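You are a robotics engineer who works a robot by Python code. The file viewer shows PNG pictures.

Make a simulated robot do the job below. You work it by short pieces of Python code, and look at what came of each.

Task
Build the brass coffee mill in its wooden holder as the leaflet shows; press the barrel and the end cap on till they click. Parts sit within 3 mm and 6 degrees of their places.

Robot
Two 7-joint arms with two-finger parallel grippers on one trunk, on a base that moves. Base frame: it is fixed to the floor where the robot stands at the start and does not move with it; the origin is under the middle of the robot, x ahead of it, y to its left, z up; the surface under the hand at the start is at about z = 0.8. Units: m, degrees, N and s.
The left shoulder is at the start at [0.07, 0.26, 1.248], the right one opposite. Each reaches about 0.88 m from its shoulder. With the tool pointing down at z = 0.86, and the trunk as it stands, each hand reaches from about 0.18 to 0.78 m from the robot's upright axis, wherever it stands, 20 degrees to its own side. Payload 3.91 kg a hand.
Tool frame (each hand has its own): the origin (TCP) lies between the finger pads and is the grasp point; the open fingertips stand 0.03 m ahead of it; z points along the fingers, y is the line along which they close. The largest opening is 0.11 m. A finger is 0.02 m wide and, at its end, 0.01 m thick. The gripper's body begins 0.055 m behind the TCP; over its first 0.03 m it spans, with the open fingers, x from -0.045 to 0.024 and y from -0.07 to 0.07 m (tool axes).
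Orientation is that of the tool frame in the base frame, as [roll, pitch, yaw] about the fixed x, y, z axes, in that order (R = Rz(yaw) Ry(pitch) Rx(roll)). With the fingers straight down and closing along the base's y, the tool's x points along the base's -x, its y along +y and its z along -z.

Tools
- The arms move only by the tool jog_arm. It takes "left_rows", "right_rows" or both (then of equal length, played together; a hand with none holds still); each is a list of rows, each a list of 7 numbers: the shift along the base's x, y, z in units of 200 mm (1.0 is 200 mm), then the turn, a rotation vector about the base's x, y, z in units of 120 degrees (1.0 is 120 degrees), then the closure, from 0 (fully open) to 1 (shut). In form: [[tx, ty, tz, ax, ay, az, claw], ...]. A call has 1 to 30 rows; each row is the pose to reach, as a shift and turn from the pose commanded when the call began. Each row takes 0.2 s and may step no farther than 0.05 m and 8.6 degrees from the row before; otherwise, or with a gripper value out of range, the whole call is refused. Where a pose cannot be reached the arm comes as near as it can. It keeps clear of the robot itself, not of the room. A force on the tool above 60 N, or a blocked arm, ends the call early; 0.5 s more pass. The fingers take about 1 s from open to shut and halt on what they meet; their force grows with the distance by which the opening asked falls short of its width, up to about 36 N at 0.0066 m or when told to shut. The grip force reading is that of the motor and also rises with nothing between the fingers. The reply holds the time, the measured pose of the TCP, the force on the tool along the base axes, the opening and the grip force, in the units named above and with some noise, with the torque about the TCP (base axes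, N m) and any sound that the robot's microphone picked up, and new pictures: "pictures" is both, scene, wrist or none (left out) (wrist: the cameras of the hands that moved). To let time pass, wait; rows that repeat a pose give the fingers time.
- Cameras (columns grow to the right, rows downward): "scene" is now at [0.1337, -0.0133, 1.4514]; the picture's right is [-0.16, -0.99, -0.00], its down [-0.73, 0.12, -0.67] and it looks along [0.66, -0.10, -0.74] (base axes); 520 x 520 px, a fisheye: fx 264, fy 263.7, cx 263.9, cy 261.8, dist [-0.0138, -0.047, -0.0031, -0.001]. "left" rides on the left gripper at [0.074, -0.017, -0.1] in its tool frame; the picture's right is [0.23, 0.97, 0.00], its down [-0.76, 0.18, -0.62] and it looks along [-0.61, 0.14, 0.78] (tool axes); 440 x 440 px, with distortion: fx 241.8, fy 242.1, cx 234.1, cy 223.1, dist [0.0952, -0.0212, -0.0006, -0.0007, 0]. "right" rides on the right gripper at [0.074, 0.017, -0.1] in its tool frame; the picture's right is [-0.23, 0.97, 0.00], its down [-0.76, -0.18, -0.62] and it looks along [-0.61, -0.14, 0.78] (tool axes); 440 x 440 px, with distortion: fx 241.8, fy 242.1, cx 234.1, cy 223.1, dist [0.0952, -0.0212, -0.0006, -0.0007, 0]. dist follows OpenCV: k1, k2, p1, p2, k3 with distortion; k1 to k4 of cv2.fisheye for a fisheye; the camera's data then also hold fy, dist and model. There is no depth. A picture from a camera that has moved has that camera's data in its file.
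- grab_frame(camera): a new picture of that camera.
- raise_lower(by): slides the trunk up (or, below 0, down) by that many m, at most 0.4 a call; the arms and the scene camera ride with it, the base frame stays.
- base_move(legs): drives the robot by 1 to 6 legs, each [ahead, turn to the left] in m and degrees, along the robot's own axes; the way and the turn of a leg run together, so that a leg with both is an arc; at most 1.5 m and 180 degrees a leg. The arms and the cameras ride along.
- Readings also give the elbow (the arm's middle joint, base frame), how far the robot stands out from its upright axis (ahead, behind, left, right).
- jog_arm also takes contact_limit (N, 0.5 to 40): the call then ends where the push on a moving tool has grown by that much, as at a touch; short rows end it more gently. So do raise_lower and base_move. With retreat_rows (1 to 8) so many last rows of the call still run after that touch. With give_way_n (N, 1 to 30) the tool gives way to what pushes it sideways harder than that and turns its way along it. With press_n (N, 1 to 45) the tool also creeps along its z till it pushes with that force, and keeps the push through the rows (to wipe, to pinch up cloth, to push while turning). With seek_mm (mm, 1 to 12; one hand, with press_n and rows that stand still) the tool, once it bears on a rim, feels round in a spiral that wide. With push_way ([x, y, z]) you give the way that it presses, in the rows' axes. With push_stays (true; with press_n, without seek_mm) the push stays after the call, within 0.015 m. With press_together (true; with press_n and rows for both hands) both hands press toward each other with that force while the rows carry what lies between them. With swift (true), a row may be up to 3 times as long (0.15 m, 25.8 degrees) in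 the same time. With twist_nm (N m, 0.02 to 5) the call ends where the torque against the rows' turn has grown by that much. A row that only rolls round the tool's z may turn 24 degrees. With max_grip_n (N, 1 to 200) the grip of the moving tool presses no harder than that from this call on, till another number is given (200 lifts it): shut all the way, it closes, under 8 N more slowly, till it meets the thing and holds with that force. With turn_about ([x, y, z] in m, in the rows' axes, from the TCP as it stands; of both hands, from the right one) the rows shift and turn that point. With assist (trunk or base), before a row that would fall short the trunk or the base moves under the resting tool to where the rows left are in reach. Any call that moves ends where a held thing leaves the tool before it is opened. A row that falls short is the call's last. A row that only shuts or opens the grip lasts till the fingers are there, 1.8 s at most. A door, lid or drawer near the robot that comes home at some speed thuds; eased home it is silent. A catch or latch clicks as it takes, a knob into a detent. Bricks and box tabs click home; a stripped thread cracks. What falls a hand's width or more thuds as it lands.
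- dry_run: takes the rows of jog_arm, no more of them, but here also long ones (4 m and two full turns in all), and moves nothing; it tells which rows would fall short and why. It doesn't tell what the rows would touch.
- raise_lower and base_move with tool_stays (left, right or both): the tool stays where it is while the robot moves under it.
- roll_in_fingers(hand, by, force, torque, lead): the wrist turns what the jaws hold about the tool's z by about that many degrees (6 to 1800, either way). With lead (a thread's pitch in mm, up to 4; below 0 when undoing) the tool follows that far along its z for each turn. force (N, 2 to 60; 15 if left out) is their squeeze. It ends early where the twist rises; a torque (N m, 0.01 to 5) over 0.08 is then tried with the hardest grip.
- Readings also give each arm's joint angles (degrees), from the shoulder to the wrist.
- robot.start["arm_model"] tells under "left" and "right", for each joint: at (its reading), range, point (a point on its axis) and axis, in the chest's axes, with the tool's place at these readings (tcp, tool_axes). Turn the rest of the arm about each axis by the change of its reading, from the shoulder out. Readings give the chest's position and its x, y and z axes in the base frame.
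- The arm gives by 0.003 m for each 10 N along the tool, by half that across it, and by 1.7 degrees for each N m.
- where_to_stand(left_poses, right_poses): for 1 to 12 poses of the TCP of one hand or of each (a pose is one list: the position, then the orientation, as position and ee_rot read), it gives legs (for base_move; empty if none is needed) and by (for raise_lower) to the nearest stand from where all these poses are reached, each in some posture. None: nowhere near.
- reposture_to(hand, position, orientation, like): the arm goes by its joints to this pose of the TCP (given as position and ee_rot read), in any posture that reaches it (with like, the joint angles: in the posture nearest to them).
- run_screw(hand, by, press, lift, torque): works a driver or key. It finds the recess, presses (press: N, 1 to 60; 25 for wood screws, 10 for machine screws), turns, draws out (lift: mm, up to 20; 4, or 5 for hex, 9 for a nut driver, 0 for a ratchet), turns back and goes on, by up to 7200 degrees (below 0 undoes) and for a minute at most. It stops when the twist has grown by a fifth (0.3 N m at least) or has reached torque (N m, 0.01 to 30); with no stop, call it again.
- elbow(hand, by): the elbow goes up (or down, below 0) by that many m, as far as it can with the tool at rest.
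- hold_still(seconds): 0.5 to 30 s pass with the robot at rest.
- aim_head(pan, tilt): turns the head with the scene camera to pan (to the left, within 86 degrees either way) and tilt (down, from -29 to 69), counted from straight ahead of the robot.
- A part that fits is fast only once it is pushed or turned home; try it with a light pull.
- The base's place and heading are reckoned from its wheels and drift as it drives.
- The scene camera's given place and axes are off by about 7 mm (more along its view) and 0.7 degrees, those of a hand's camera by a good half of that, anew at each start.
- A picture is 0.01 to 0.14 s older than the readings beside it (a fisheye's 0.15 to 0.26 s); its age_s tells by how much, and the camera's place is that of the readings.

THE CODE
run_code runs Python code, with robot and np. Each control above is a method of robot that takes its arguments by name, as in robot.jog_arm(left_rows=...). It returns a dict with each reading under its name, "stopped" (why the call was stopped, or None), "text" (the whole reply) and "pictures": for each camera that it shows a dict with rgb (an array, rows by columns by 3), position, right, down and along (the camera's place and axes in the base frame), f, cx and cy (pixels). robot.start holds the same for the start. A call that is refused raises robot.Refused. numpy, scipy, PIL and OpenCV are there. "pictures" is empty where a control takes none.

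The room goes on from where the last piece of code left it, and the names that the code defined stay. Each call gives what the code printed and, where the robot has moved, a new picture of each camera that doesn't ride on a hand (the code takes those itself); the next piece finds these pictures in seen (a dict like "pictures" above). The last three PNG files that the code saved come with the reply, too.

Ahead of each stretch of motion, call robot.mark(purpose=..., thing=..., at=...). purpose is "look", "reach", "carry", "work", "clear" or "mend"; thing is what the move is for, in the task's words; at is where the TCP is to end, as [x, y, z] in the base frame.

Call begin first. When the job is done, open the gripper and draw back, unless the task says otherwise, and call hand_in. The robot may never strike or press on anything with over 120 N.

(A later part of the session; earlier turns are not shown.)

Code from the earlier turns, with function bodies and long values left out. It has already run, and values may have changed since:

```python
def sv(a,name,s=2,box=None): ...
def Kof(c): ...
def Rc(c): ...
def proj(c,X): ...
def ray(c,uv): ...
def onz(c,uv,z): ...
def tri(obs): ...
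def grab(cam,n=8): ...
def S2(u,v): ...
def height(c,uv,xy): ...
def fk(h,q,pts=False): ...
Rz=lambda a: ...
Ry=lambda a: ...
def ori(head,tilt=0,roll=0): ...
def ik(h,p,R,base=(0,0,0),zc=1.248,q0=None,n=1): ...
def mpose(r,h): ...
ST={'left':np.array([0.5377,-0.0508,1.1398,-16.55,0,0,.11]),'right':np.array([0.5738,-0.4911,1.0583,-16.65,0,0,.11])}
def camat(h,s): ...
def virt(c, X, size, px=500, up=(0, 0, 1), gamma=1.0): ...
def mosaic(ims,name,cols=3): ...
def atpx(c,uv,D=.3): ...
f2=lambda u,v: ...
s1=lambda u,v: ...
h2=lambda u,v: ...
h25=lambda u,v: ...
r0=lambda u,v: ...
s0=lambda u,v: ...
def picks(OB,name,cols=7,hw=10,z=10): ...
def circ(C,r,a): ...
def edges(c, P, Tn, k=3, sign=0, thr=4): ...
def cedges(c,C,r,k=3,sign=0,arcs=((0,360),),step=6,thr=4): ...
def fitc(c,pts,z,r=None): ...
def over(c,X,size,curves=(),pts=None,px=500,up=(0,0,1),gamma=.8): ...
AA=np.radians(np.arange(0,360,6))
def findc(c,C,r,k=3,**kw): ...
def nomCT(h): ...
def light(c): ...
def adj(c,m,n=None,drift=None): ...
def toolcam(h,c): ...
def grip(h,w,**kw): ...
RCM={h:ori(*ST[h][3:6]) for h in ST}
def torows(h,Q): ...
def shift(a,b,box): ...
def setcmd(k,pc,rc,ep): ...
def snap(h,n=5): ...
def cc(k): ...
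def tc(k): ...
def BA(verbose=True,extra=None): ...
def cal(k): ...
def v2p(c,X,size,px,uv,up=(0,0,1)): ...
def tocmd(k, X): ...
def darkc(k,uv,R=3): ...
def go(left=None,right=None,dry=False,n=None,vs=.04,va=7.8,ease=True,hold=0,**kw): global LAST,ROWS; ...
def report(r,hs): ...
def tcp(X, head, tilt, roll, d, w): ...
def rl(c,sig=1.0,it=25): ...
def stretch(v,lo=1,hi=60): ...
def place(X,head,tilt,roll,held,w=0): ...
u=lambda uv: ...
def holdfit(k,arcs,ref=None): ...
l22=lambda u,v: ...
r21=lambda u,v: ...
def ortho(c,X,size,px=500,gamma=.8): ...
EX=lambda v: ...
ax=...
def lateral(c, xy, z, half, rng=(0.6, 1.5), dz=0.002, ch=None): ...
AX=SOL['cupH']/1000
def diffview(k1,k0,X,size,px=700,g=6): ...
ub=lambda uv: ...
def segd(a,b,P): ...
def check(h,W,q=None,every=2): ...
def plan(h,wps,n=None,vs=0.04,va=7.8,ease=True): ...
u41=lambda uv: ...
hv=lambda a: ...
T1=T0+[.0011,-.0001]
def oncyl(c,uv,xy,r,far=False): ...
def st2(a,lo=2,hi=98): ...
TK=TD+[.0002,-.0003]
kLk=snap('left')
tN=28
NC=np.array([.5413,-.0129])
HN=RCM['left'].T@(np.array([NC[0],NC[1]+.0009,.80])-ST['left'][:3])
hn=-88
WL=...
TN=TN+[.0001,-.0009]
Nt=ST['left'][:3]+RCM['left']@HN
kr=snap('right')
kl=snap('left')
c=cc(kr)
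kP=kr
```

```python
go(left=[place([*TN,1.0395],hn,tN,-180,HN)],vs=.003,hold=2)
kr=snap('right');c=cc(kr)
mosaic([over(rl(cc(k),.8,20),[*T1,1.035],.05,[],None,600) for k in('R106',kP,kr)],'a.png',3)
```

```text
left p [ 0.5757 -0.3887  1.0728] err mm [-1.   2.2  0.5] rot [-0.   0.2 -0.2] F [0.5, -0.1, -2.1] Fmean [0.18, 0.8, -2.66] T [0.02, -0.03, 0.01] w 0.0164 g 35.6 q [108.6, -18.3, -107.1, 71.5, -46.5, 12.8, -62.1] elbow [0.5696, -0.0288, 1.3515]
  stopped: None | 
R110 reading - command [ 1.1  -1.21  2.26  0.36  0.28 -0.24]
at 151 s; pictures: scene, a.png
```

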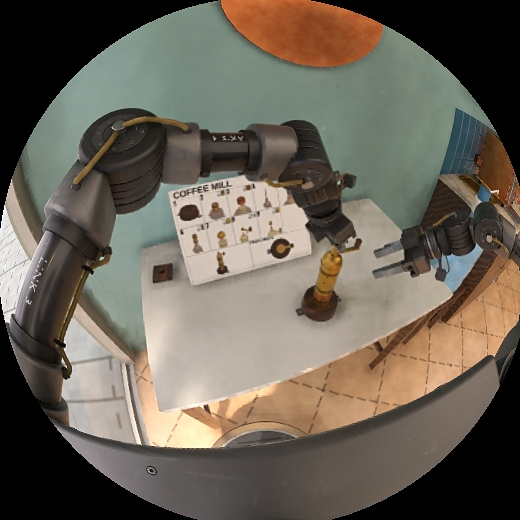

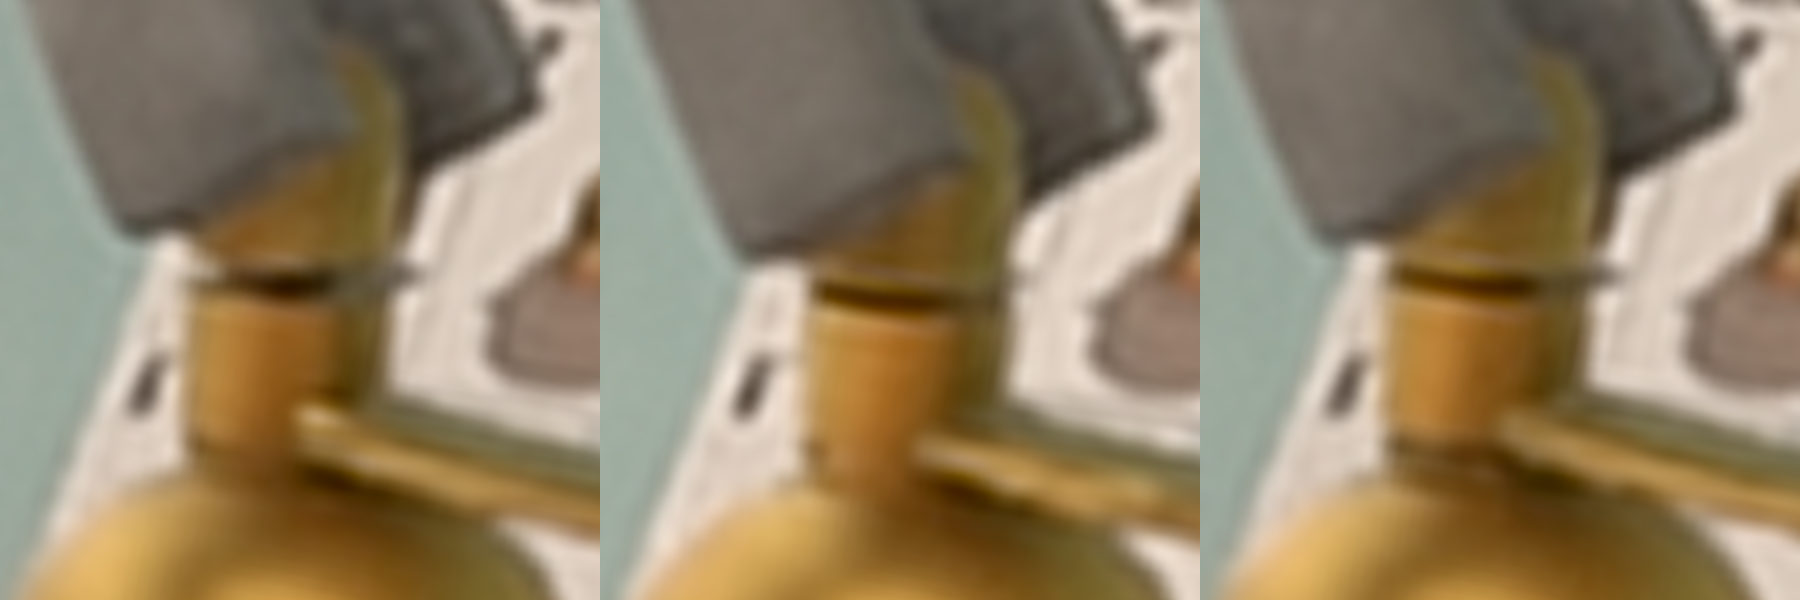

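```python
go(left=[place([*TN,1.0355],hn,tN,-180,HN)],vs=.003)
robot.mark(purpose='clear',thing='end cap',at=[.56,-.17,1.13])
grip('left',.04)
kl=snap('left');kLf=kl;kr=snap('right')
mosaic([over(rl(cc(kr),.8,20),[*T1,1.035],.06,[],None,800),ortho(rl(cc(kl),1,15),[TN[0],TN[1]-.025,1.03],.12,800)],'a.png',2)
```

```text
left p [ 0.5757 -0.3893  1.0711] err mm [-1.   1.6  2.8] rot [ 0.1  0.2 -0.1] F [-0.2, 0.2, 4.7] Fmean None T [-0.01, 0.0, 0.03] w 0.0164 g 36.3 q [108.4, -18.3, -107.2, 71.4, -46.3, 12.7, -62.3] elbow [0.5699, -0.0279, 1.3508]
  stopped: None | 
left p [ 0.5772 -0.3903  1.0702] err mm [0.5 0.6 1.9] rot [ 0.1  0.3 -0.1] F [-0.5, -0.2, -0.2] Fmean [-0.05, 0.12, 0.21] T [-0.01, -0.01, -0.01] w 0.0405 g 0.0 q [108.5, -18.4, -107.2, 71.2, -46.5, 12.9, -62.3] elbow [0.5692, -0.0282, 1.3504]
  stopped: None | 
L111 reading - command [-0.35  0.21  2.67  0.12  0.26 -0.16]
R112 reading - command [ 0.9  -1.11  2.17  0.36  0.27 -0.24]
at 153 s; pictures: scene, a.png
```

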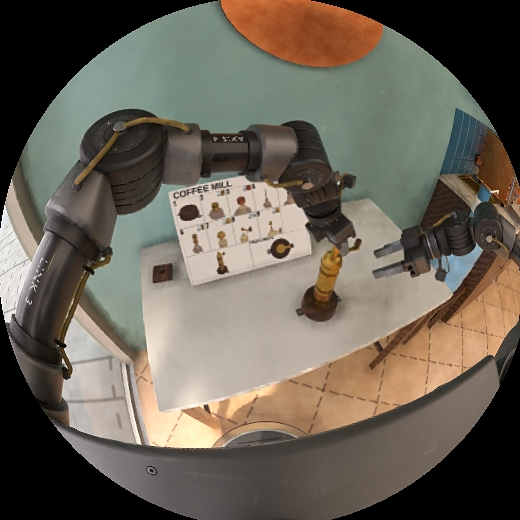

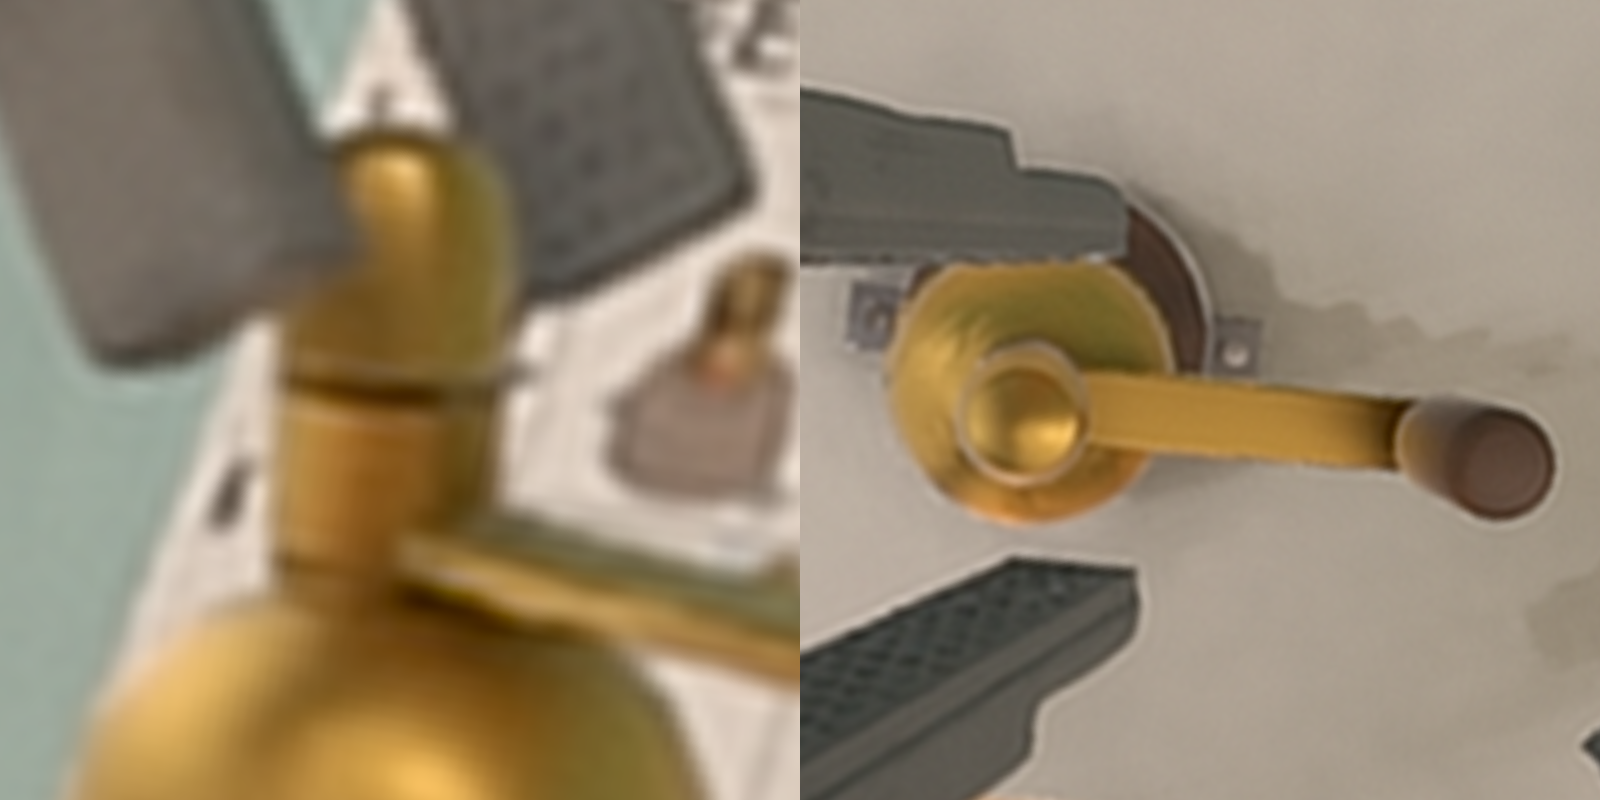

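```python
s=ST['left'].copy();s[:2]-=.03*hv(hn);s[2]+=.03;s[6]=.06
WL=[s,[.58,-.15,1.12,-80,32,-180,.11]]
WR=[[ST['right'][0]-.015,ST['right'][1]-.055,1.055,50,42,0,.11]]
if go(left=WL,right=WR,dry=True,vs=.035):
    robot.mark(purpose='clear',thing='coffee mill',at=WL[-1][:3])
    go(left=WL,right=WR,vs=.035)
    kr=snap('right');ks=snap('scene',4);c=cc(kr)
    for n,z,half in(('cup',.845,.025),('copper',.876,.025),('barrel',.892,.025),('barrel',.93,.025),('barrel',.955,.025),('dome',1.001,.025),('hub',1.034,.0088),('cap',1.046,.0088)):print(n,z,lateral(c,T1,z,half,(.8,1.2),.002)[:4])
    mosaic([over(rl(c,.8,10),[*T1,.94],.30,[],None,1000),over(cal(ks),[*AX,.94],.32,[],None,1000)],'a.png',2)
```

```text
10 rows every row is in reach
left p [ 0.5786 -0.1476  1.1195] err mm [-1.4  2.4 -0.5] rot [-0.   0.1 -0.2] F [-0.1, 0.5, -0.3] Fmean None T [0.01, 0.03, 0.03] w 0.1101 g 0.0 q [115.8, 19.1, -101.4, 125.0, -50.5, -4.1, -44.5] elbow [0.6392, 0.2008, 1.4031]
right p [ 0.4719 -0.5329  1.0562] err mm [ 0.8 -3.   1.2] rot [ 0.1  0.2 -0.2] F [-0.9, 0.3, -0.1] Fmean None T [-0.04, 0.01, 0.0] w 0.1075 g 0.0 q [101.5, 82.6, -100.3, 114.2, -53.6, 24.1, 63.8] elbow [0.1105, -0.6696, 1.2579]
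  stopped: None | 
R113 reading - command [ 0.63 -0.51  1.32 -0.    0.2  -0.14]
S114
cup 0.845 [-1.75 21.75 12.85 10.68]
copper 0.876 [-1.57 24.73 40.99 45.84]
barrel 0.892 [-1.65 24.75 63.09 65.98]
barrel 0.93 [-2.12 24.43 38.26 29.04]
barrel 0.955 [-1.85 24.7  34.81 65.76]
dome 1.001 [-1.07 24.08 26.48 67.18]
hub 1.034 [-0.95  8.17 35.52 68.02]
cap 1.046 [-1.03  8.1  33.11 49.91]
at 155 s; pictures: scene, a.png
```

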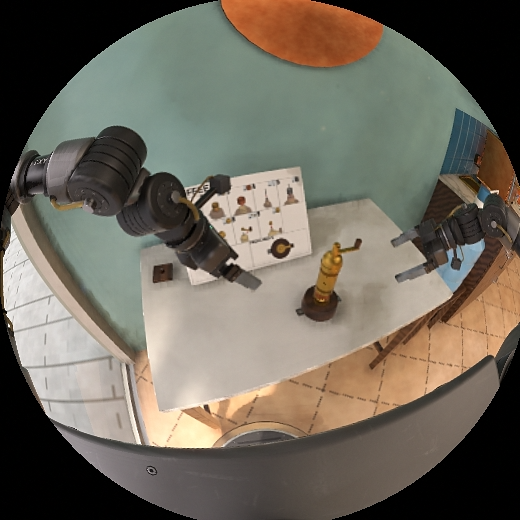

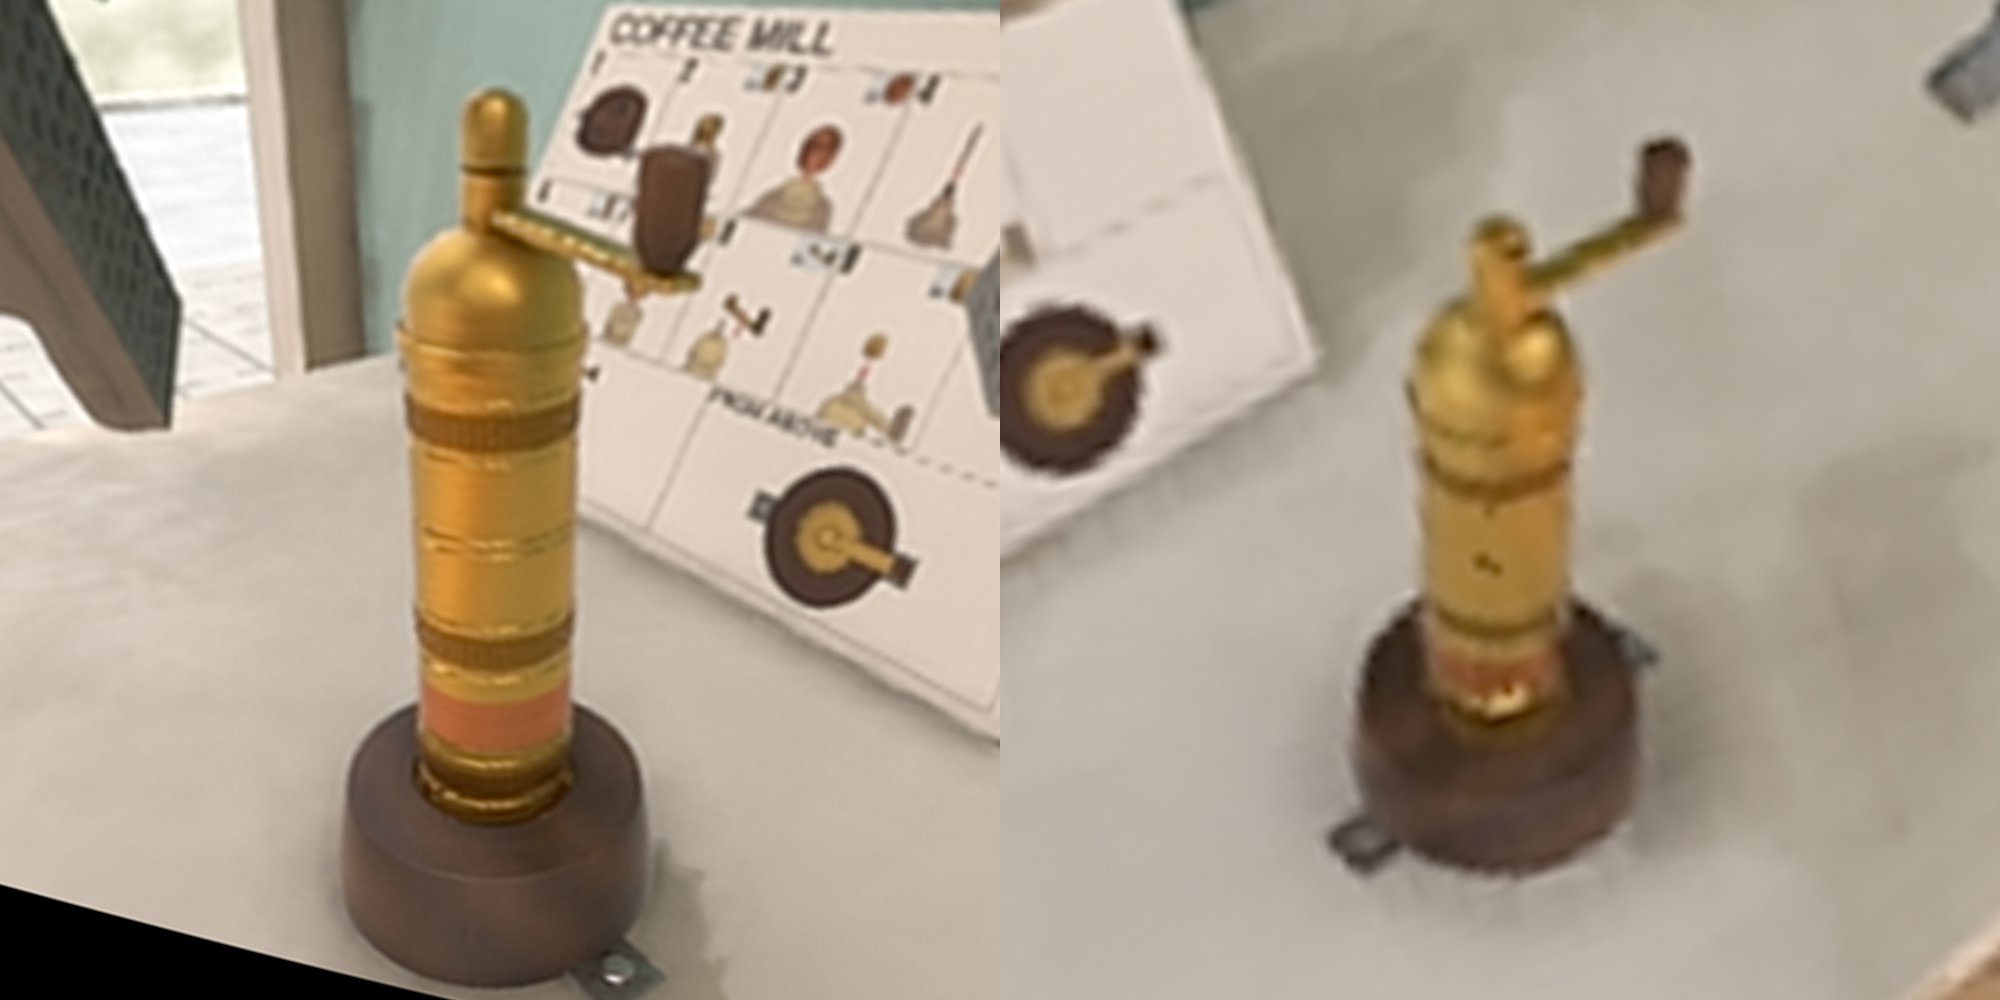

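Request:
hand_in()

```text
Handed in.
```

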